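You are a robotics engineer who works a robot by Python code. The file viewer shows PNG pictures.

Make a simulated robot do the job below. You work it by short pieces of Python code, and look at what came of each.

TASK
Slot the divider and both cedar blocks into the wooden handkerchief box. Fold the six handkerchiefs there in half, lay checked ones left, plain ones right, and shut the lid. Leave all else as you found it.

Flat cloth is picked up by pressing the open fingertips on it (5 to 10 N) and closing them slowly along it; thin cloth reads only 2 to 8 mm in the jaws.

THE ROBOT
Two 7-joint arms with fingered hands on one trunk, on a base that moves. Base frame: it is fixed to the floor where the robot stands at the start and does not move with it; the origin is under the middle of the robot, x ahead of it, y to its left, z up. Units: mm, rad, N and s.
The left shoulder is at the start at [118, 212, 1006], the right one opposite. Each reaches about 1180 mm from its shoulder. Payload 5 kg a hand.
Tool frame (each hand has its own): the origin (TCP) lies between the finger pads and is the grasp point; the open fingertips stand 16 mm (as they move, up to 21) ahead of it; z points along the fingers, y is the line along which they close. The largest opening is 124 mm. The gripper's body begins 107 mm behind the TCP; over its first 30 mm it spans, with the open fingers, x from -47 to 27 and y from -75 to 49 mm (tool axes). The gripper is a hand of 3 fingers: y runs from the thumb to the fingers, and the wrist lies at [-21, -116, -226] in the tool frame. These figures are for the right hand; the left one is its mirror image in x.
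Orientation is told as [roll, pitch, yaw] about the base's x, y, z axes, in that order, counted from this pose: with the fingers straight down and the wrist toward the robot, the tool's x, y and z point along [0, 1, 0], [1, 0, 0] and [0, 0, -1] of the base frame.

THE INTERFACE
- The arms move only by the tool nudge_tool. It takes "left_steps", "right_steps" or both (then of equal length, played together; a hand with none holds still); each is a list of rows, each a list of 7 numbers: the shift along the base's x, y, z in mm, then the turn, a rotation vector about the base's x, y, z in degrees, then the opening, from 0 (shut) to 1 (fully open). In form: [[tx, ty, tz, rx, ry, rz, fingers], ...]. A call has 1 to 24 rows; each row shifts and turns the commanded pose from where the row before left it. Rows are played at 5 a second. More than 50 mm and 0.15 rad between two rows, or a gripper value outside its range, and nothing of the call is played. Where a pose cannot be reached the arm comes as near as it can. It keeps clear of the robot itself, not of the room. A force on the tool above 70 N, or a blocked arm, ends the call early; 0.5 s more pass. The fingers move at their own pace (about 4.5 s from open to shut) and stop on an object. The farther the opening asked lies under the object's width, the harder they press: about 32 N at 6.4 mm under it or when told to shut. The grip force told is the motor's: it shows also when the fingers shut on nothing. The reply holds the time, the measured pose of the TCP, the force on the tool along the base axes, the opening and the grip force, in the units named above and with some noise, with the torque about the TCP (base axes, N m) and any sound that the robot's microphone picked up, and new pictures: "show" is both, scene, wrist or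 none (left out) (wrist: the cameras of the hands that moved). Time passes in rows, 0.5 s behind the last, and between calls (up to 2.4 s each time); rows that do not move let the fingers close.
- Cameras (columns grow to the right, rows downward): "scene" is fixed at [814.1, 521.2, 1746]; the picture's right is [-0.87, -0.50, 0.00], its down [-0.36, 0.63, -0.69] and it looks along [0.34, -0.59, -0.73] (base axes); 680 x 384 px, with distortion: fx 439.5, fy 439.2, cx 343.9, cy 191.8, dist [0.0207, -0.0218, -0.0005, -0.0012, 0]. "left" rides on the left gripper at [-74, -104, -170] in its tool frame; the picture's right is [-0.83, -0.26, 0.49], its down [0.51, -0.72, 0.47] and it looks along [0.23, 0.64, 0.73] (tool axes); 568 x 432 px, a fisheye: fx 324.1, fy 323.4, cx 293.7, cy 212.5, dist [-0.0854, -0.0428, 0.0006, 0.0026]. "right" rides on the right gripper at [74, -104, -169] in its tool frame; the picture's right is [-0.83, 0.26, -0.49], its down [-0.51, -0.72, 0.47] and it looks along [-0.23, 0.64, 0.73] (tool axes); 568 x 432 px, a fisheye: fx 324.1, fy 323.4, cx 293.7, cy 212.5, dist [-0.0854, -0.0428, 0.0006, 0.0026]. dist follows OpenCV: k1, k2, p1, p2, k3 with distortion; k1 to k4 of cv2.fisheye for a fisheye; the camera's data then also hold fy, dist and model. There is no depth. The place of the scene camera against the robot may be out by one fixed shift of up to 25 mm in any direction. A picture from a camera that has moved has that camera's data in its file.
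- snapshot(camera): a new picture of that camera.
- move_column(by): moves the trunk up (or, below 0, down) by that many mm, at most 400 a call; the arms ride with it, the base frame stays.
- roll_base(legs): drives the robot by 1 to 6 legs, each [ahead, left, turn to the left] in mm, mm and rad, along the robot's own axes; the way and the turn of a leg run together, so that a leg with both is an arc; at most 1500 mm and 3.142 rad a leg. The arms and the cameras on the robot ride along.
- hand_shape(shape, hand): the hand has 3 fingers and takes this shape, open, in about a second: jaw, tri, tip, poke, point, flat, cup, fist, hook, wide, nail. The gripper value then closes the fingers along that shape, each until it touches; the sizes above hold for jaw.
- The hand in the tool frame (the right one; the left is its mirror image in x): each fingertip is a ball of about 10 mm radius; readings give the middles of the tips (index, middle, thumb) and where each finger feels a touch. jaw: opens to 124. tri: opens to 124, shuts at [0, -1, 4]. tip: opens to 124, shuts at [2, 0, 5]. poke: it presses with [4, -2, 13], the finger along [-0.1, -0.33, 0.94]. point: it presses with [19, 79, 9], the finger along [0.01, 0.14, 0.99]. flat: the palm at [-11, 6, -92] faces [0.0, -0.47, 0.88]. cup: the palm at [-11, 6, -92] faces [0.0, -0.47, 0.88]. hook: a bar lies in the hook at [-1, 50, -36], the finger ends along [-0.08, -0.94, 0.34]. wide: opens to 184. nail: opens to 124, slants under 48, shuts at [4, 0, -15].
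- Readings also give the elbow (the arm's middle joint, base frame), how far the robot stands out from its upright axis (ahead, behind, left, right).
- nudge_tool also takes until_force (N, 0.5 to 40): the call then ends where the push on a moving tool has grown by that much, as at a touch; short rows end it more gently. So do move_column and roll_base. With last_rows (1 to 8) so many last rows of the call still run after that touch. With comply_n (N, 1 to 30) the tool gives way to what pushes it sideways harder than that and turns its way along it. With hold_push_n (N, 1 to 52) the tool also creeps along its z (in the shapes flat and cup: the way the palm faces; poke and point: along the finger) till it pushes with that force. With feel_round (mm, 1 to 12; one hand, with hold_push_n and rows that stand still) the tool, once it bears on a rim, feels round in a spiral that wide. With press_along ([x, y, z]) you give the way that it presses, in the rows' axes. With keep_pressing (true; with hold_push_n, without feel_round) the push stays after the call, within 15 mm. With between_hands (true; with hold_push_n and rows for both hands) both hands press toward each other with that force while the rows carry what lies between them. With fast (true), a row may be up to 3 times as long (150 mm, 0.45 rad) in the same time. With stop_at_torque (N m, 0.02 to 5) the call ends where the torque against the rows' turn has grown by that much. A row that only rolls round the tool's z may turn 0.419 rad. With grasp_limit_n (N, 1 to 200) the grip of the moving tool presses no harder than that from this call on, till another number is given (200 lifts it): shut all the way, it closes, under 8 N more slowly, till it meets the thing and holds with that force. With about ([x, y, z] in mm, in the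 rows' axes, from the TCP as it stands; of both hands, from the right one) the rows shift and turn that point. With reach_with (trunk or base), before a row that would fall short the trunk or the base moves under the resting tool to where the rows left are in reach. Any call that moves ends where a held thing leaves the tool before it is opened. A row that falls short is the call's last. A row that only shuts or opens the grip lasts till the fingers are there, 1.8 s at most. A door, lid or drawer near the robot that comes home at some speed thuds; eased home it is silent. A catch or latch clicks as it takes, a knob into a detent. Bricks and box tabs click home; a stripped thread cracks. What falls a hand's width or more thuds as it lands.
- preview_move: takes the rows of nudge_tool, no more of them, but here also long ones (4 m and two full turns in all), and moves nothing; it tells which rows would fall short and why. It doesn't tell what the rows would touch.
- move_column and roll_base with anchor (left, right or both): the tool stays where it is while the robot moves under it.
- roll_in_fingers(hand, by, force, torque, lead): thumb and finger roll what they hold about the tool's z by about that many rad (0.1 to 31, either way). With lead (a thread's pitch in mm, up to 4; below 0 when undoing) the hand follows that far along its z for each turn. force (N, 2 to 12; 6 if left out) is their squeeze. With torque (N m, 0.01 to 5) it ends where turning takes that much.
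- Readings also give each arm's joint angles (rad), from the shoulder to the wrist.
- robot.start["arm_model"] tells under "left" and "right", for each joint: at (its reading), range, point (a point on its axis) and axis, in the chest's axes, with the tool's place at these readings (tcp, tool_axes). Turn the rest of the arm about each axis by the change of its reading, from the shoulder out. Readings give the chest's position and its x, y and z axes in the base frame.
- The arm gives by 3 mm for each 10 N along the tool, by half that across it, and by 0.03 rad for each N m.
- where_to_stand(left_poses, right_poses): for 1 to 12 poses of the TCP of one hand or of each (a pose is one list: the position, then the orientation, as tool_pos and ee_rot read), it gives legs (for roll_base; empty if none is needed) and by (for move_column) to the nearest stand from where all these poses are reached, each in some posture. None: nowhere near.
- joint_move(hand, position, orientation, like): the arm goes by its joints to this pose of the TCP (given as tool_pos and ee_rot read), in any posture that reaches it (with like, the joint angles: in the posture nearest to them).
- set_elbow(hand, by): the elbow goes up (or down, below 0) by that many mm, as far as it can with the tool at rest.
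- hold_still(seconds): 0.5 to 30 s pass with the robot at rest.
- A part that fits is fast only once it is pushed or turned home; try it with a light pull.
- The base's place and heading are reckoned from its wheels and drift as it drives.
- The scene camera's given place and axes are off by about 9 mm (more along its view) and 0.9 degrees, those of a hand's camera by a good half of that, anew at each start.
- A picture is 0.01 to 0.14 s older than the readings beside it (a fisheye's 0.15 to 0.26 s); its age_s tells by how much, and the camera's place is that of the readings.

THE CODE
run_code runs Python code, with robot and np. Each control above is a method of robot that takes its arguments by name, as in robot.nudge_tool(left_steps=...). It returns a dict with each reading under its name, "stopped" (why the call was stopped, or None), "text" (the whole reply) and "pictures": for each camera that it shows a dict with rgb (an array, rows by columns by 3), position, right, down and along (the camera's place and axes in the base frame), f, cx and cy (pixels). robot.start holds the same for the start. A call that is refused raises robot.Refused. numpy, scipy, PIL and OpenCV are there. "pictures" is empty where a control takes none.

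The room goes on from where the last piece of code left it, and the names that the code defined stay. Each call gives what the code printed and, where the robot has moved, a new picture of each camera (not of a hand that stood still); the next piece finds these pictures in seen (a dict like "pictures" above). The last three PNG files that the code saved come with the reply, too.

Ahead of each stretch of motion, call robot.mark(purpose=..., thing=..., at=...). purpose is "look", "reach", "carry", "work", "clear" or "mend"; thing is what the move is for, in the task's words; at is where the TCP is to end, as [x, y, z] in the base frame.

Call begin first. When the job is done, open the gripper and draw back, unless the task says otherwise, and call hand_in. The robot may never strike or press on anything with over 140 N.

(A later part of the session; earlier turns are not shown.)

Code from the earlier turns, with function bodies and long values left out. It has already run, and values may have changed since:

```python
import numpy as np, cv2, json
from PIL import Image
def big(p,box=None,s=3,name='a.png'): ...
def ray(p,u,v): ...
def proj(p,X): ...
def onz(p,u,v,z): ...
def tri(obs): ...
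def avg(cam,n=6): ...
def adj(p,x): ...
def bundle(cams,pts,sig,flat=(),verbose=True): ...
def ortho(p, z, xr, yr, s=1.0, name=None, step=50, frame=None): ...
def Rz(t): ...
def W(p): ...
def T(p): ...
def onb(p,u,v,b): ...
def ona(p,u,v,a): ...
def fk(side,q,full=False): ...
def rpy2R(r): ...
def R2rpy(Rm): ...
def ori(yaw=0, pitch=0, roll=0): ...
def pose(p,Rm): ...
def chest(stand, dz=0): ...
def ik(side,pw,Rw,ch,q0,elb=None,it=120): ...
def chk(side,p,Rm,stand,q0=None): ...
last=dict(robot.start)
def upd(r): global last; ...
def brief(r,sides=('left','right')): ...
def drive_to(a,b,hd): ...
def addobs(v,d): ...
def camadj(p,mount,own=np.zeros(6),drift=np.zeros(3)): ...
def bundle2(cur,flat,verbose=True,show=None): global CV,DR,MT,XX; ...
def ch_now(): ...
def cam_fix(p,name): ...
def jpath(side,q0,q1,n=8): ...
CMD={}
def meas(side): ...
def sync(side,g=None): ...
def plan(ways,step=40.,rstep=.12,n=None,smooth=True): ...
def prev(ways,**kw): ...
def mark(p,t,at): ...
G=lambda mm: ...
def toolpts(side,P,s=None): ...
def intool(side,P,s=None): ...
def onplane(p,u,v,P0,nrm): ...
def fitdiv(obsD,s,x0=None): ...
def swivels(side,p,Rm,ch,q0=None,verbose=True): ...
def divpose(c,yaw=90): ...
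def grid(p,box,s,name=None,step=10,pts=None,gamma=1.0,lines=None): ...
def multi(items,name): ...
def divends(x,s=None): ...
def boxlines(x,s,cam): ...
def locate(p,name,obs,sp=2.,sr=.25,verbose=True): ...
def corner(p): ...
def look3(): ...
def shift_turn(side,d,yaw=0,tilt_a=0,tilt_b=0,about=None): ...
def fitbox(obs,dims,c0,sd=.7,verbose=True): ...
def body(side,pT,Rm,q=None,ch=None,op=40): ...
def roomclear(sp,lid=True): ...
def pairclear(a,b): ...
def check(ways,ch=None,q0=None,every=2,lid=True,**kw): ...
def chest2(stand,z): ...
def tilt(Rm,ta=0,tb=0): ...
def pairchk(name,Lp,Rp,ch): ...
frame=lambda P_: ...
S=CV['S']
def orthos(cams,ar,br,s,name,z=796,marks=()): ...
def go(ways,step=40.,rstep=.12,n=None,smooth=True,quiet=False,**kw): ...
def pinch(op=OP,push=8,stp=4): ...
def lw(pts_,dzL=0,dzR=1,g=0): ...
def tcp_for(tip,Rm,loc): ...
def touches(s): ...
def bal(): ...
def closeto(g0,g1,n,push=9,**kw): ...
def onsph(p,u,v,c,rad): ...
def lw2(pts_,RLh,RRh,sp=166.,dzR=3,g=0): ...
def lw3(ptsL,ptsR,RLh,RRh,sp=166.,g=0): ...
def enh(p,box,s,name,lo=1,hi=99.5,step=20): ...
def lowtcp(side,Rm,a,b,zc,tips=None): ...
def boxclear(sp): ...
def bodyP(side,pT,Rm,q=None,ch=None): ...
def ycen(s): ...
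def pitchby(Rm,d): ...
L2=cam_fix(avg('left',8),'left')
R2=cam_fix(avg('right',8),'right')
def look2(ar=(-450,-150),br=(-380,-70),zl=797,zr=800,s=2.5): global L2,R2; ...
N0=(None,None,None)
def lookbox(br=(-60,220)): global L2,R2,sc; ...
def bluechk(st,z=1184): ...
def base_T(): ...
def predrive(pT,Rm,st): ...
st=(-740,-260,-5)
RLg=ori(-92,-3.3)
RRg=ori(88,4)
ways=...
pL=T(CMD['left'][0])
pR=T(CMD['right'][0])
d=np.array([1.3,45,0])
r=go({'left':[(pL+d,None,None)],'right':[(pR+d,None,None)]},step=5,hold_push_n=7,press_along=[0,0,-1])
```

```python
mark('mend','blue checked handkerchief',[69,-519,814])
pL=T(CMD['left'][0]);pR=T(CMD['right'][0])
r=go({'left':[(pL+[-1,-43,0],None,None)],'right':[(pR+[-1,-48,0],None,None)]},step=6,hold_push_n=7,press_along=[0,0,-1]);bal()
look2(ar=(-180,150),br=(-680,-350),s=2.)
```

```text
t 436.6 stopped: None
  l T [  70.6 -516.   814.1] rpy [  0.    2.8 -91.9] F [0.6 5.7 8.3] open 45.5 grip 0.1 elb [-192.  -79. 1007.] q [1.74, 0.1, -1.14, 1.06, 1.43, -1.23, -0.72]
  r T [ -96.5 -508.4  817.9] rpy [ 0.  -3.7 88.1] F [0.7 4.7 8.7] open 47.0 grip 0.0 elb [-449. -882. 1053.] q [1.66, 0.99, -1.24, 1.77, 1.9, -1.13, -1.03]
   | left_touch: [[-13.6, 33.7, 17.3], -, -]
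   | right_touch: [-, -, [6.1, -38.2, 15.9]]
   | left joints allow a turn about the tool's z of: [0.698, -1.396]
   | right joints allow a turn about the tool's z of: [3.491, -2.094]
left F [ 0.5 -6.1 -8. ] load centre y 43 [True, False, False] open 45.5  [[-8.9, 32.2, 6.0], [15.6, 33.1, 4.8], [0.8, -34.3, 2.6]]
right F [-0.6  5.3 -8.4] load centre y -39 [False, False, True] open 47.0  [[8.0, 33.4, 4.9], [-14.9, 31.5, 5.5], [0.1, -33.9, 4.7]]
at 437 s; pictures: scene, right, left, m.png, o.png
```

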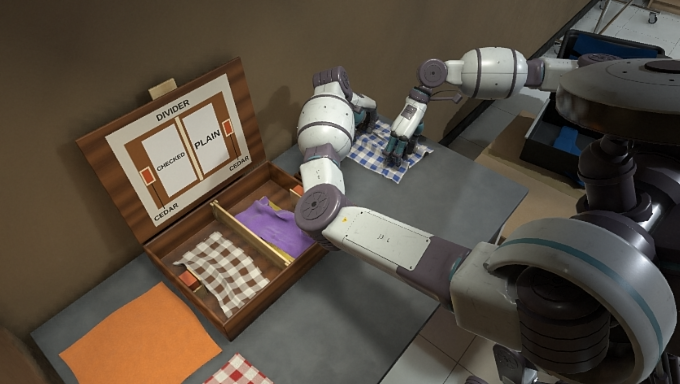

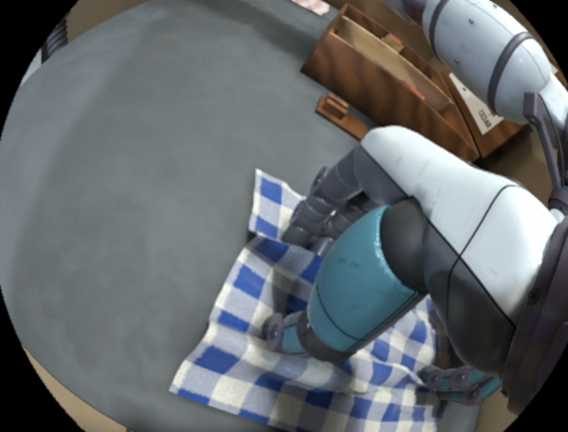

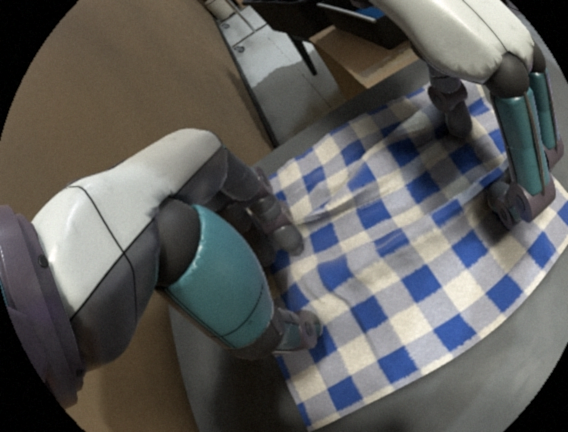

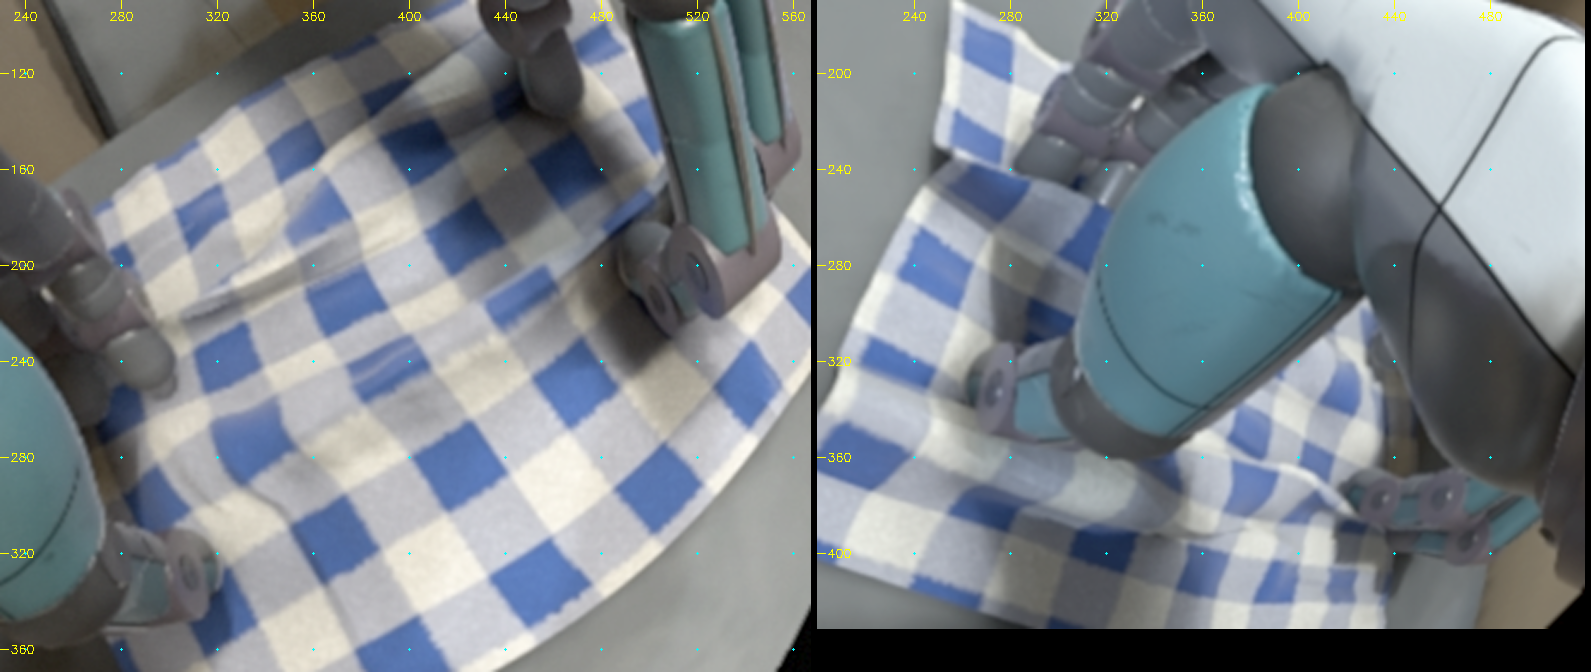

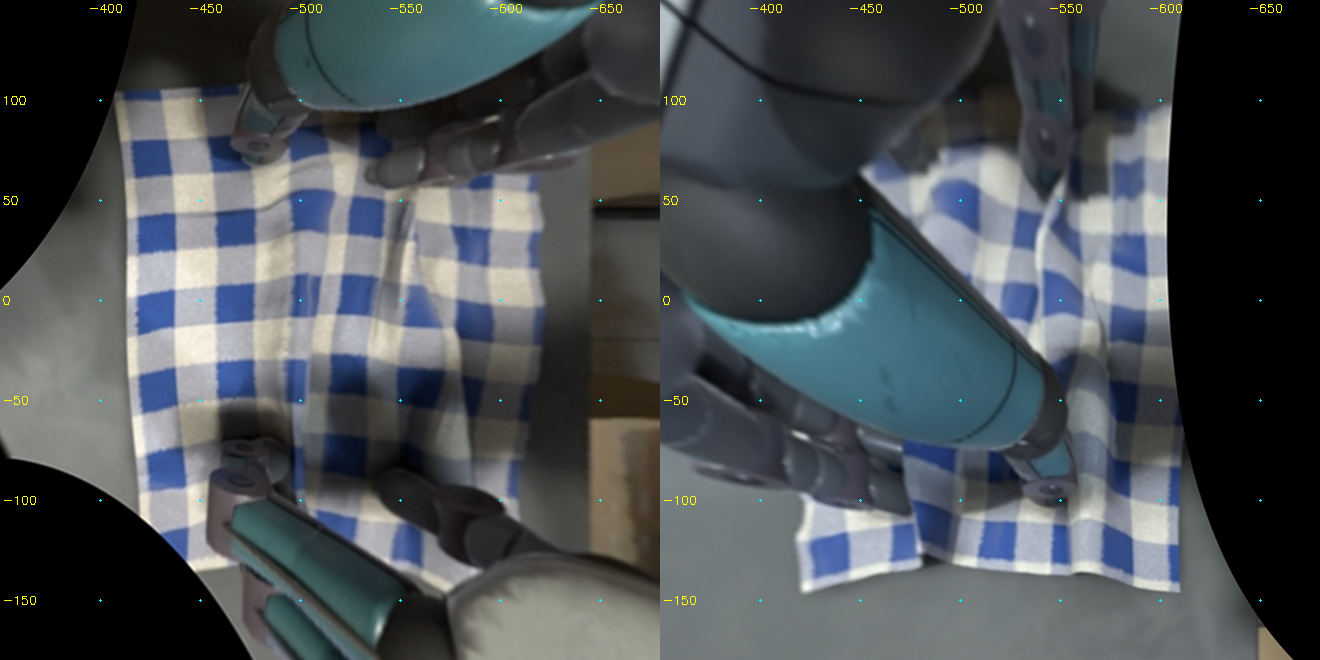

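```python
RLd=ori(-90,-7);RRd=ori(90,7.5)
mark('mend','blue checked handkerchief',[70,-345,816])
pL=T(CMD['left'][0]);pR=T(CMD['right'][0])
ways={'left':[(pL+[0,3,36],None,G(46)),([70,-415,852],RLd,G(28)),([70,-400.5,821],RLd,G(28))],'right':[(pR+[0,3,36],None,G(46)),([-97,-419,856],RRd,G(28)),([-97,-405,825],RRd,G(28))]}
r=go(ways,step=[12,25,10],quiet=True)
r=go({'left':[N0],'right':[N0]},n=[5],hold_push_n=6,press_along=[0,0,-1]);bal()
look2(ar=(-180,150),br=(-650,-320),s=2.)
```

```text
t 442.1 stopped: None
  l T [  71.5 -400.8  814.6] rpy [  0.1   6.6 -89.9] F [ 3.1 -0.2  6. ] open 28.6 grip 0.0 elb [-200.   17. 1000.] q [1.71, 0.3, -1.13, 1.25, 1.42, -1.3, -0.67]
  r T [ -96.5 -403.6  819.6] rpy [-0.2 -7.3 89.9] F [ 0.1 -0.5  7.3] open 28.4 grip 0.0 elb [-405. -844. 1028.] q [1.65, 0.86, -1.25, 1.81, 1.84, -1.06, -0.91]
   | left_mean force: [1.8, -0.46, 4.34]
   | left_touch: [[-14.1, 22.4, 16.0], -, -]
   | right_mean force: [0.38, -0.53, 3.99]
   | right_touch: [-, -, [5.1, -29.4, 16.9]]
   | left joints allow a turn about the tool's z of: [1.396, -1.396]
   | right joints allow a turn about the tool's z of: [3.316, -2.443]
left F [ 3.1 -0.5 -6. ] load centre y 36 [True, False, False] open 28.6  [[-8.7, 21.4, 4.6], [16.5, 23.7, 4.5], [-0.3, -25.2, 4.0]]
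right F [-0.1  0.4 -7.3] load centre y -42 [False, False, True] open 28.4  [[9.3, 23.6, 4.8], [-15.5, 24.3, 3.9], [-0.2, -24.1, 4.0]]
at 442 s; pictures: scene, right, left, m.png, o.png
```

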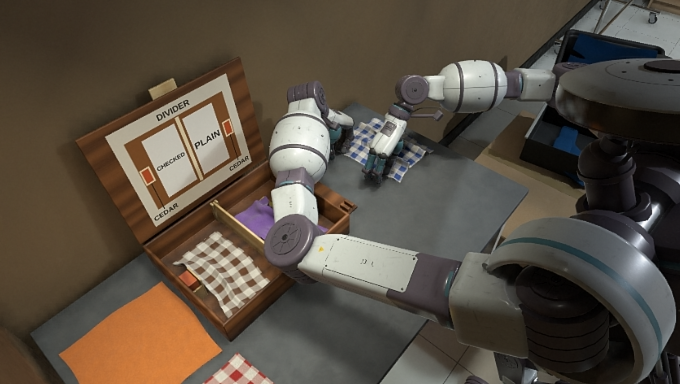

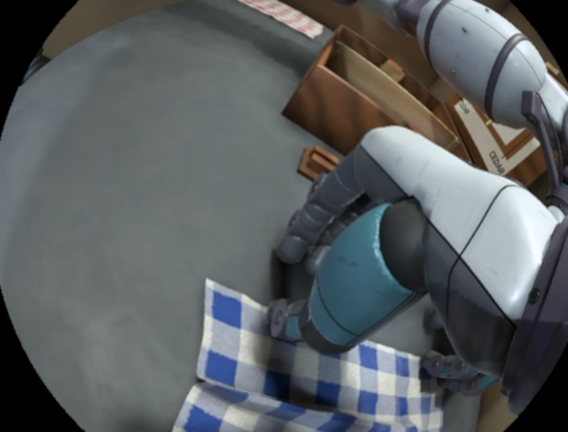

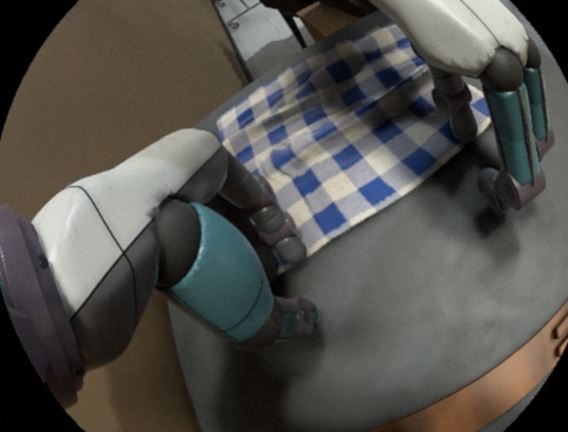

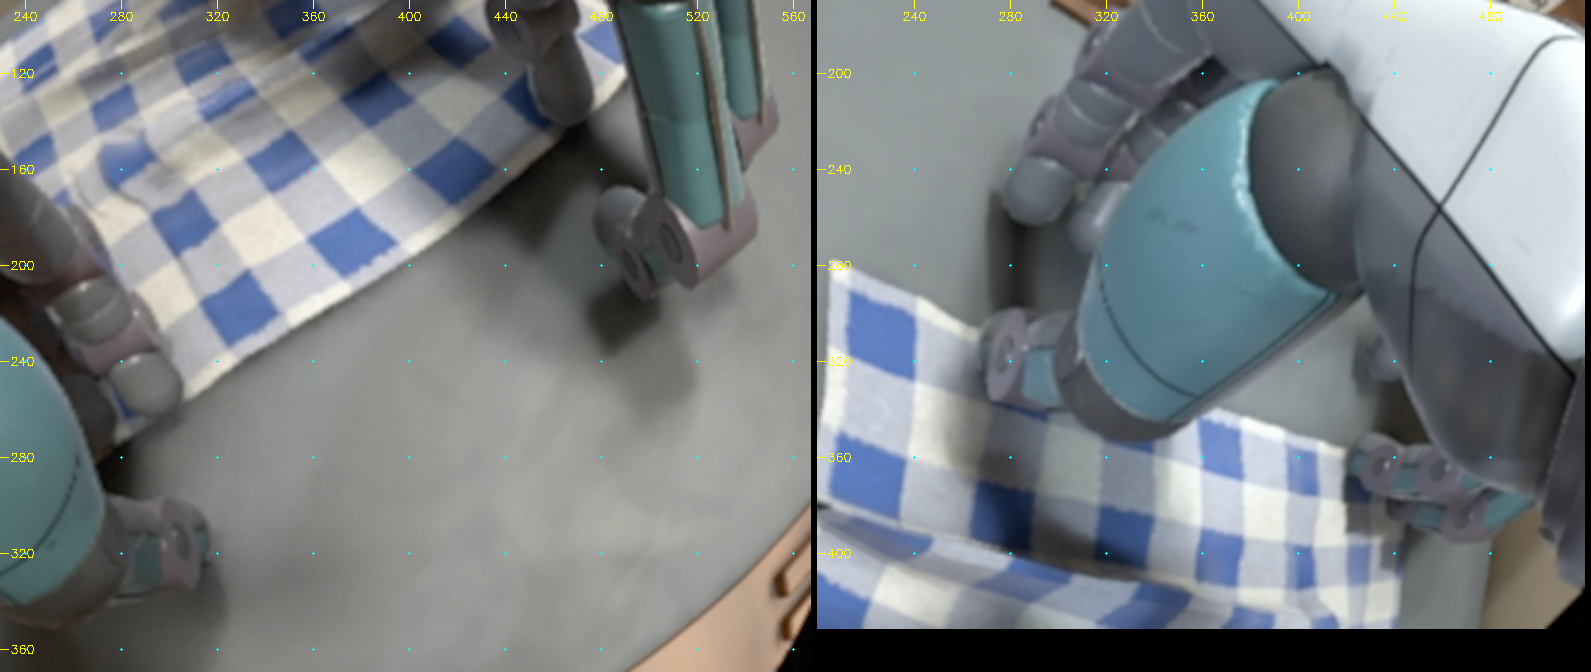

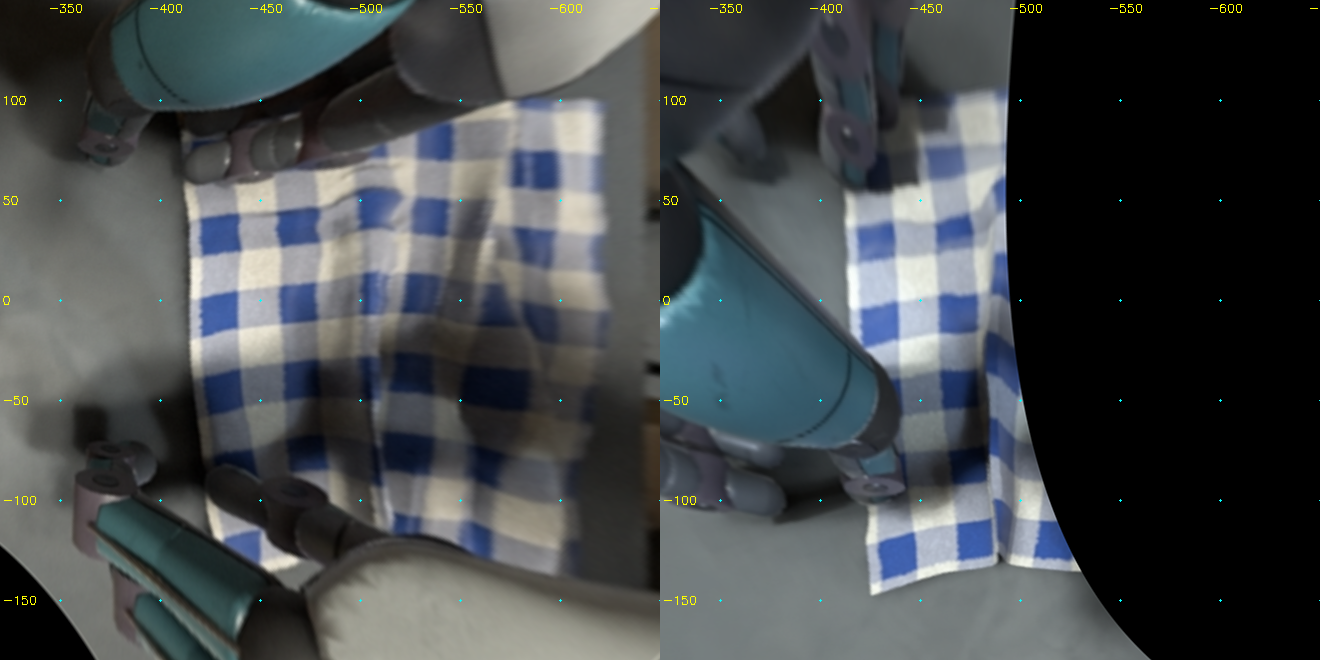

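```python
pL=T(CMD['left'][0]);pR=T(CMD['right'][0])
r=go({'left':[(pL+[2,68,0],None,None)],'right':[(pR+[-2,76,0],None,None)]},step=7,hold_push_n=6,press_along=[0,0,-1]);bal()
look2(ar=(-180,150),br=(-650,-320),s=2.)
sc=dict(S,rgb=avg('scene',6)['rgb']);multi([(L2,(200,20,520,260),2.6,dict(step=40,gamma=.9)),(sc,(320,100,450,210),5.6,dict(step=20,gamma=.9))],'m.png')
```

```text
t 444.7 stopped: None
  l T [  72.5 -334.   814.9] rpy [ -0.1   6.5 -89.9] F [-0.1 -3.1  5.6] open 28.9 grip 0.0 elb [-214.   68.  995.] q [1.68, 0.41, -1.09, 1.33, 1.45, -1.33, -0.72]
  r T [ -98.  -329.2  820.1] rpy [-0.2 -7.1 89.8] F [-0.4 -4.   7.4] open 28.6 grip 0.0 elb [-367. -806. 1014.] q [1.66, 0.74, -1.27, 1.83, 1.74, -1.03, -0.76]
   | left_touch: [[-12.4, 25.3, 16.3], -, -]
   | right_touch: [-, -, [4.5, -30.9, 16.9]]
   | left joints allow a turn about the tool's z of: [2.269, -1.222]
   | right joints allow a turn about the tool's z of: [3.142, -2.094]
left F [-0.2  2.4 -5.9] load centre y 31 [True, False, False] open 28.9  [[-6.7, 24.1, 4.7], [16.5, 23.7, 4.5], [-0.3, -25.2, 4.0]]
right F [ 0.3 -3.1 -7.8] load centre y -30 [False, False, True] open 28.6  [[9.3, 23.6, 4.8], [-15.5, 24.3, 3.9], [0.2, -26.5, 3.1]]
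at 445 s; pictures: scene, right, left, o.png, m.png
```

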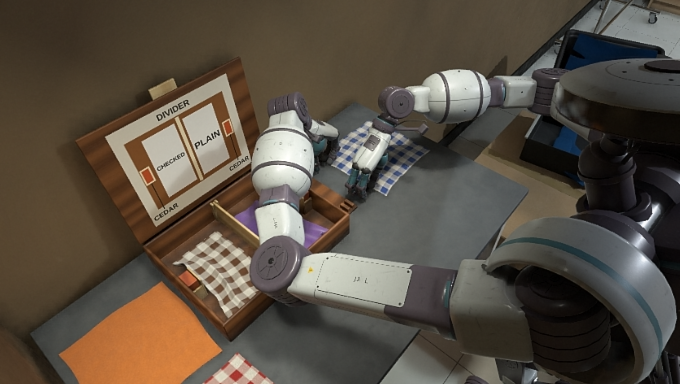

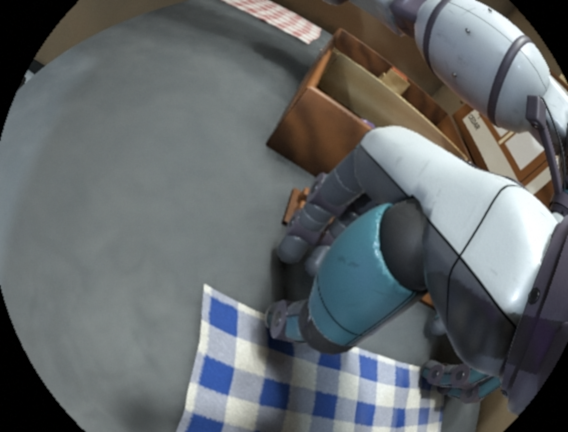

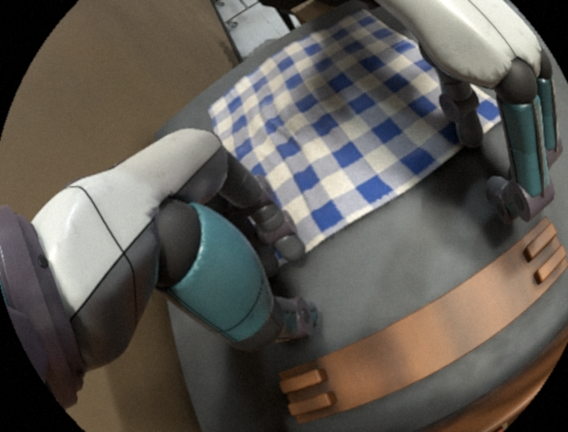

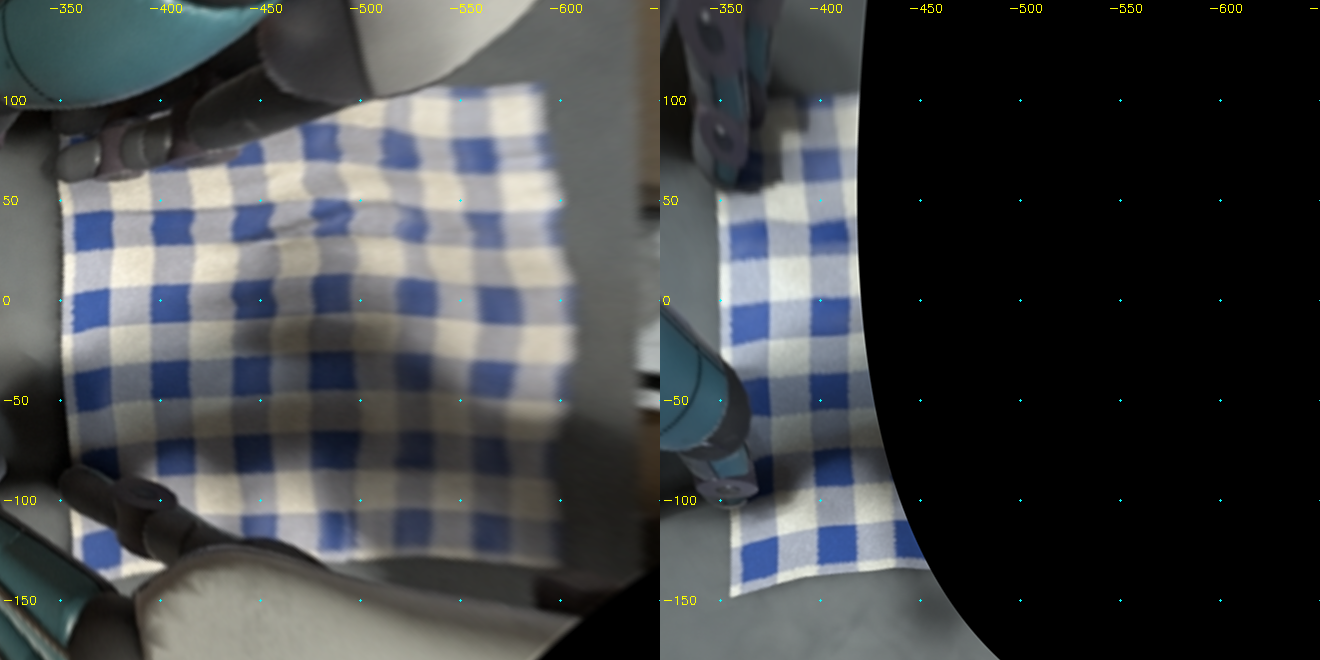

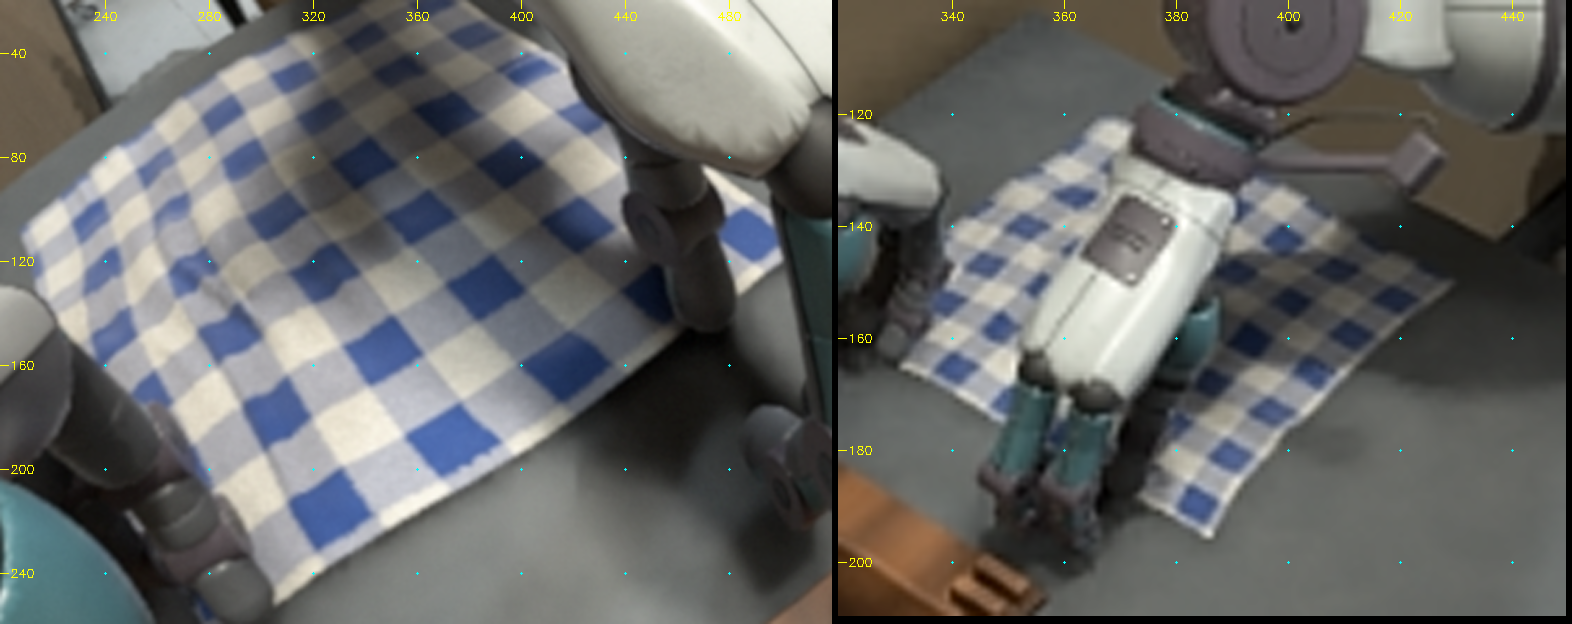

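```python
RL0=ori(-88,.35);RR0=ori(91,.3)
mark('reach','blue checked handkerchief',[67,-484,813])
pL=T(CMD['left'][0]);pR=T(CMD['right'][0])
ways={'left':[(pL+[0,-1,22],None,G(28)),([67,-465,842],RL0,G(28)),([67,-484.3,820],RL0,G(28))],'right':[(pR+[0,-1,22],None,G(28)),([-94,-466,846],RR0,G(28)),([-94,-485.3,824],RR0,G(28))]}
r=go(ways,step=[11,30,10])
look2(ar=(-160,130),br=(-620,-340),s=2.6)
def tipmarks(s):
    Rm=rpy2R(last[s+'_ee_rot']);p=np.array(last[s+'_tool_pos']);op=last[s+'_opening'];m=1 if s=='right' else -1
    return [T(p+Rm@np.array(v)) for v in ([12*m,op/2+10.5,16],[-13*m,op/2+10.5,16],[4*m,-op/2-15,16])]
mk=tipmarks('left')+tipmarks('right');print(np.round(mk))
def orth2(ar,br,s,mk,zl=797,zr=800,name='o.png'):
    ims=[]
    for c,z in ((L2,zl),(R2,zr)):
        im=ortho(c,z,ar,br,s,None,frame=frame)
        for m in mk: cv2.drawMarker(im,(int(round((br[1]-m[1])*s)),int(round((ar[1]-m[0])*s))),(255,0,255),cv2.MARKER_CROSS,13,1)
        ims.append(im)
    Image.fromarray(np.hstack(ims)).save(name)
orth2((-160,130),(-620,-340),2.6,mk)
```

```text
t 447.4 stopped: None
  l T [  68.  -484.   817.7] rpy [  0.   -0.4 -88. ] F [0.3 0.4 0.1] open 28.8 grip 0.1 elb [-201.  -33.  984.] q [1.68, 0.2, -1.08, 1.2, 1.39, -1.21, -0.64]
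  r T [ -93.2 -484.3  823.2] rpy [ 0.1 -0.4 91. ] F [ 0.3 -0.4  0.6] open 29.9 grip 0.0 elb [-425. -865. 1048.] q [1.68, 0.93, -1.24, 1.78, 1.83, -1.19, -0.97]
   | left joints allow a turn about the tool's z of: [1.047, -1.222]
   | right joints allow a turn about the tool's z of: [3.316, -2.094]
[[  57. -509.  802.]
 [  82. -509.  802.]
 [  63. -455.  801.]
 [-106. -459.  807.]
 [ -81. -459.  807.]
 [ -97. -514.  807.]]
at 447 s; pictures: scene, right, left, m.png, o.png
```

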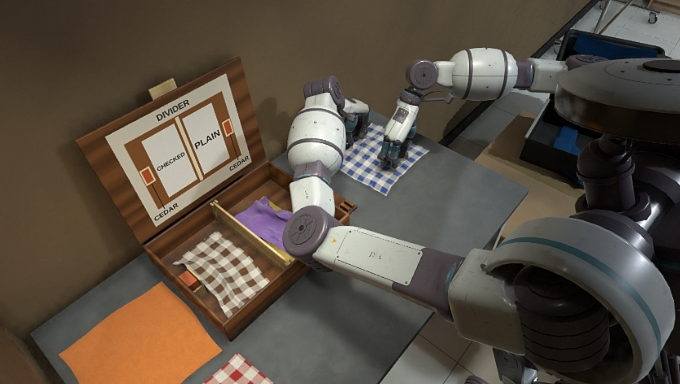

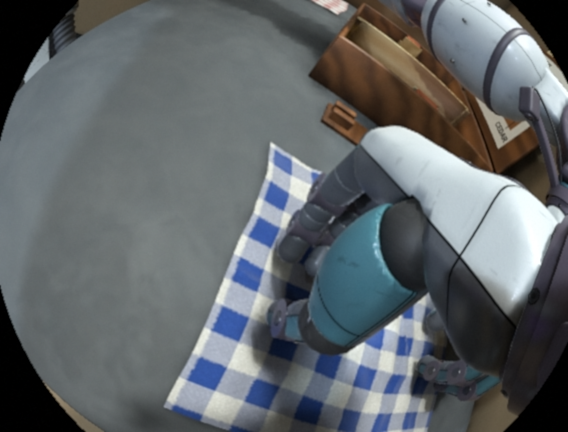

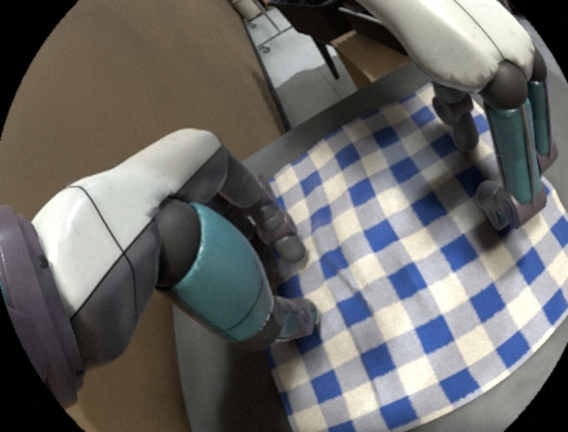

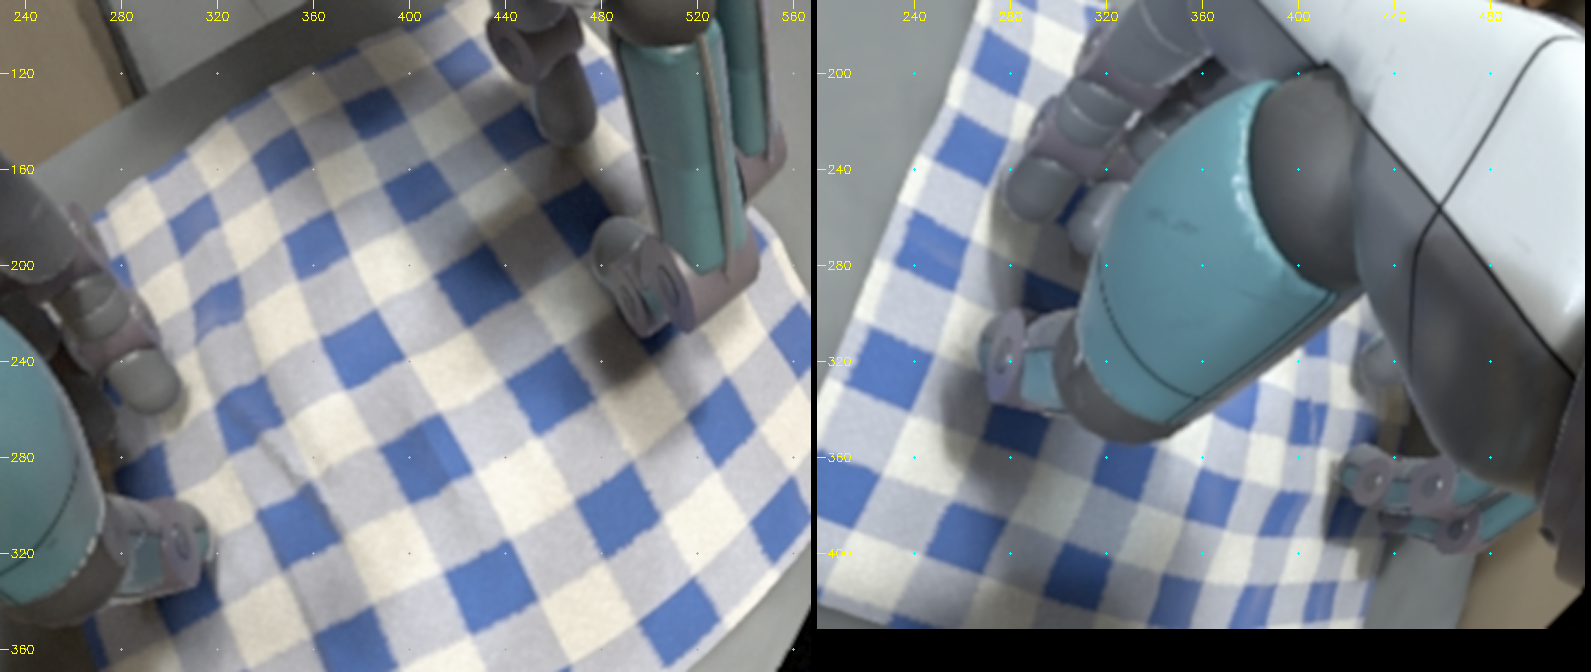

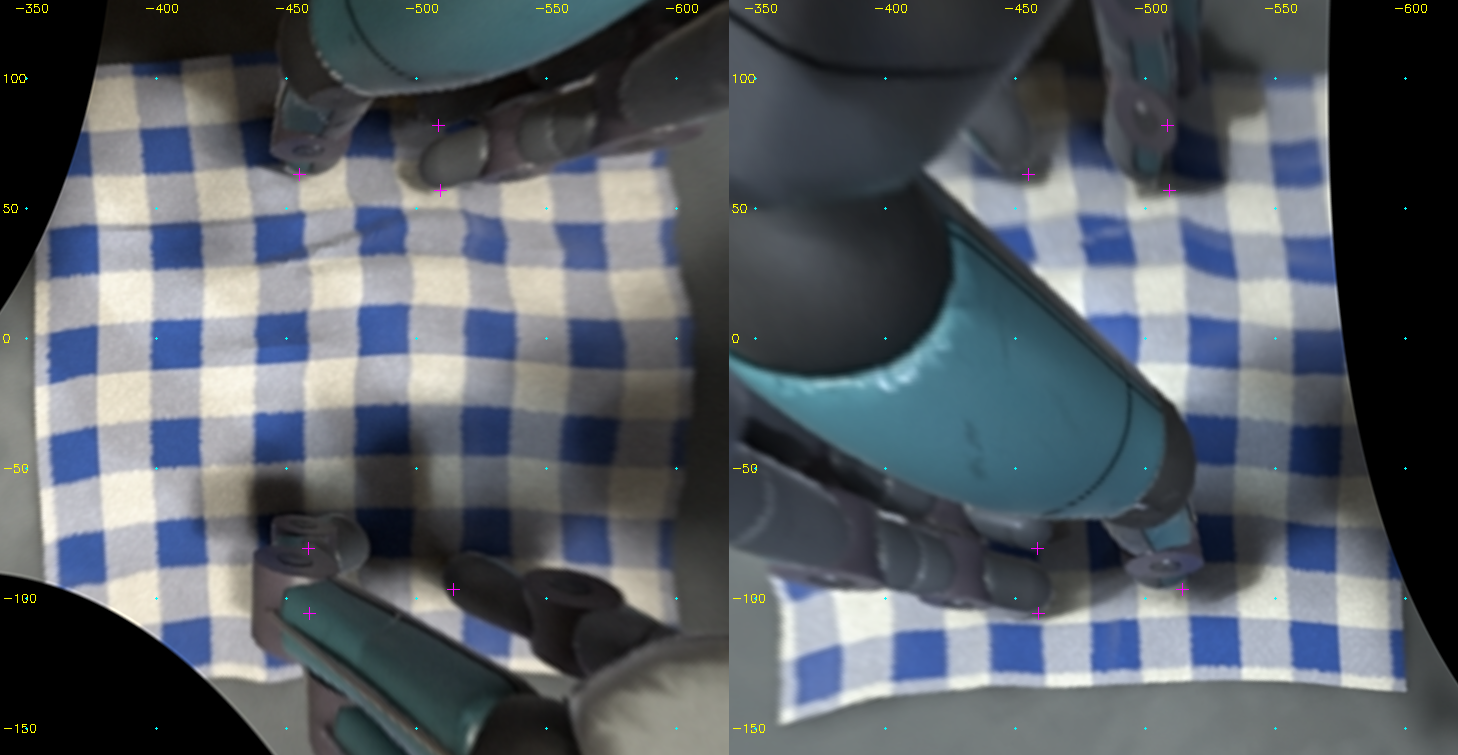

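```python
r=go({'left':[([67.5,-486,816],None,None)],'right':[([-94,-487,820],None,None)]},n=[2],quiet=True)
r=go({'left':[N0],'right':[N0]},n=[4],hold_push_n=4.5);bal()
```

```text
t 449.6 stopped: None
  l T [  68.2 -485.3  812.4] rpy [  0.1  -0.3 -88. ] F [0.7 0.6 4.4] open 28.8 grip 0.1 elb [-201.  -34.  985.] q [1.68, 0.19, -1.09, 1.19, 1.4, -1.2, -0.65]
  r T [ -93.5 -485.6  815.4] rpy [ 0.  -0.4 91. ] F [-0.6 -0.3  7.4] open 29.8 grip 8.0 elb [-426. -864. 1045.] q [1.66, 0.93, -1.24, 1.78, 1.83, -1.18, -0.98]
   | left_mean force: [0.7, 0.54, 3.22]
   | left_touch: [-, -, [-5.2, -29.2, 15.9]]
   | right_mean force: [0.3, -0.2, 2.77]
   | right_touch: [[13.9, 25.5, 15.6], -, [5.2, -28.7, 16.0]]
   | left joints allow a turn about the tool's z of: [1.047, -1.222]
   | right joints allow a turn about the tool's z of: [3.316, -1.92]
left F [ 0.7 -0.6 -4.4] load centre y -25 [False, False, True] open 28.8  [[-8.2, 23.1, 4.7], [16.5, 23.7, 4.5], [-0.3, -25.2, 4.0]]
right F [ 0.6 -0.2 -7.4] load centre y -6 [True, False, True] open 29.8  [[9.3, 23.6, 4.8], [-15.5, 24.3, 3.9], [0.2, -25.2, 3.0]]
at 450 s; pictures: scene, right, left
```

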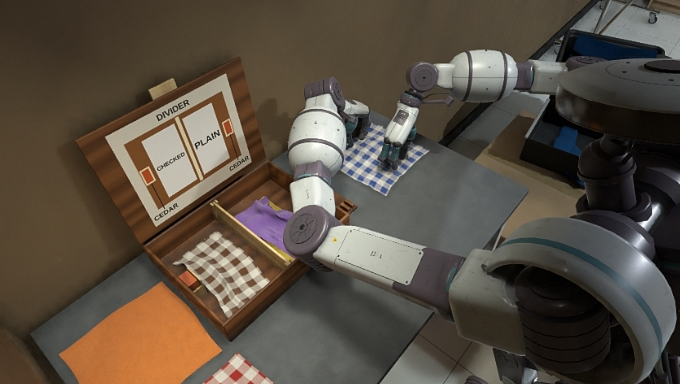

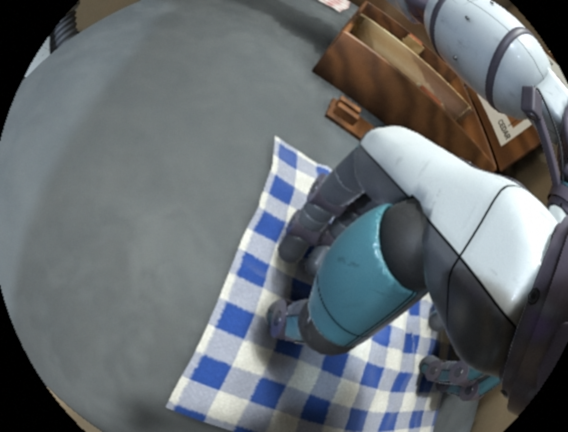

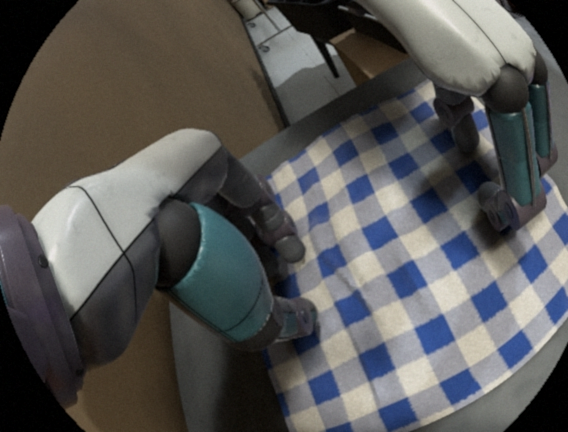

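```python
RL0=ori(-88,-.25)
r=go({'left':[(None,RL0,None)],'right':[N0]},n=[3],hold_push_n=4.5);bal()
```

```text
t 450.7 stopped: None
  l T [  68.4 -485.8  812.5] rpy [ -0.2   0.2 -88. ] F [0.5 0.5 4.5] open 27.5 grip 0.1 elb [-200.  -37.  987.] q [1.69, 0.19, -1.1, 1.18, 1.4, -1.2, -0.64]
  r T [ -93.4 -485.4  815. ] rpy [ 0.  -0.3 91. ] F [-0.   0.2  4.6] open 22.7 grip 0.7 elb [-426. -864. 1044.] q [1.66, 0.93, -1.24, 1.78, 1.83, -1.18, -0.98]
   | left_touch: [-, -, [-5.2, -29.7, 17.4]]
   | right_touch: [[13.6, 20.2, 16.3], -, [5.9, -22.6, 15.6]]
   | left joints allow a turn about the tool's z of: [1.047, -1.222]
   | right joints allow a turn about the tool's z of: [3.316, -1.92]
left F [ 0.5 -0.5 -4.5] load centre y -11 [False, False, True] open 27.5  [[-8.2, 23.1, 4.7], [16.5, 23.7, 4.5], [-0.4, -25.1, 3.9]]
right F [ 0.   0.2 -4.6] load centre y -16 [True, False, True] open 22.7  [[7.6, 18.3, 4.4], [-14.6, 20.7, 3.2], [1.2, -19.2, 2.8]]
at 451 s; pictures: scene, right
```

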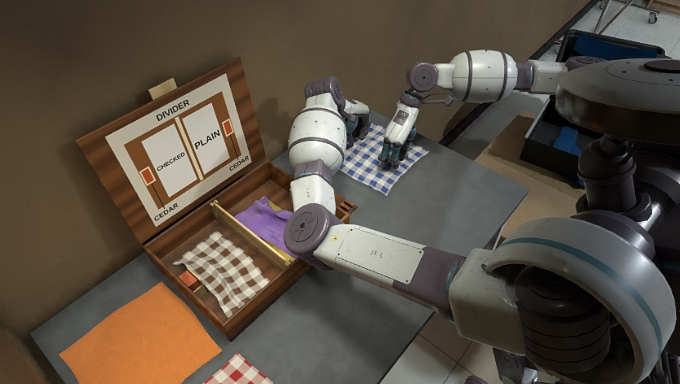

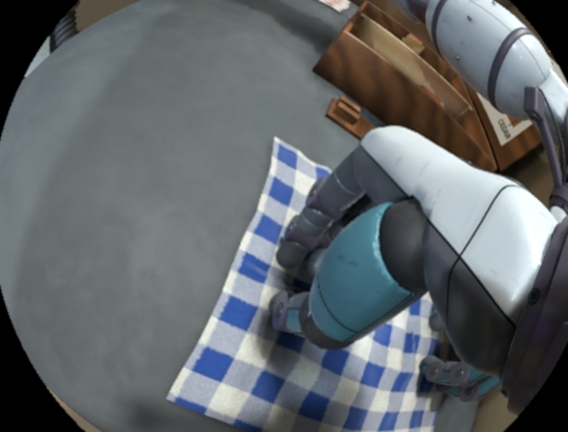

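```python
mark('work','blue checked handkerchief',[68,-486,813])
RL0=ori(-88,-.55);RR0=ori(91,0.)
r=go({'left':[(None,RL0,None),(None,None,0)],'right':[(None,RR0,None),(None,None,0)]},n=[1,11],hold_push_n=4.5,grasp_limit_n=7.5);bal()
look2(ar=(-160,130),br=(-620,-340),s=2.6)
```

```text
t 454.3 stopped: None
  l T [  68.6 -486.   812. ] rpy [  0.    0.2 -87.9] F [ 1.4 -0.3  4.8] open 0.0 grip 7.6 elb [-200.  -37.  986.] q [1.68, 0.19, -1.1, 1.18, 1.4, -1.2, -0.64]
  r T [ -93.8 -484.3  814.1] rpy [ 0.1 -0.3 91. ] F [0.1 2.3 4.5] open 11.2 grip 7.0 elb [-426. -864. 1044.] q [1.66, 0.93, -1.24, 1.78, 1.83, -1.18, -0.98]
   | left_mean force: [0.72, -1.04, 4.16]
   | right_mean force: [0.29, 1.53, 4.57]
   | right_touch: [[14.1, 11.8, 15.6], -, -]
   | left joints allow a turn about the tool's z of: [1.047, -1.222]
   | right joints allow a turn about the tool's z of: [3.316, -1.92]
left F [ 1.4  0.4 -4.8] load centre y 16 [False, False, False] open 0.0  [[-8.8, 7.1, 4.9], [15.9, 0.6, 4.2], [-0.4, -5.3, 2.6]]
right F [-0.1  2.3 -4.5] load centre y -5 [True, False, False] open 11.2  [[9.0, 12.0, 4.4], [-15.5, 13.2, 4.0], [1.3, -7.5, 0.9]]
at 454 s; pictures: scene, right, left, m.png, o.png
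```

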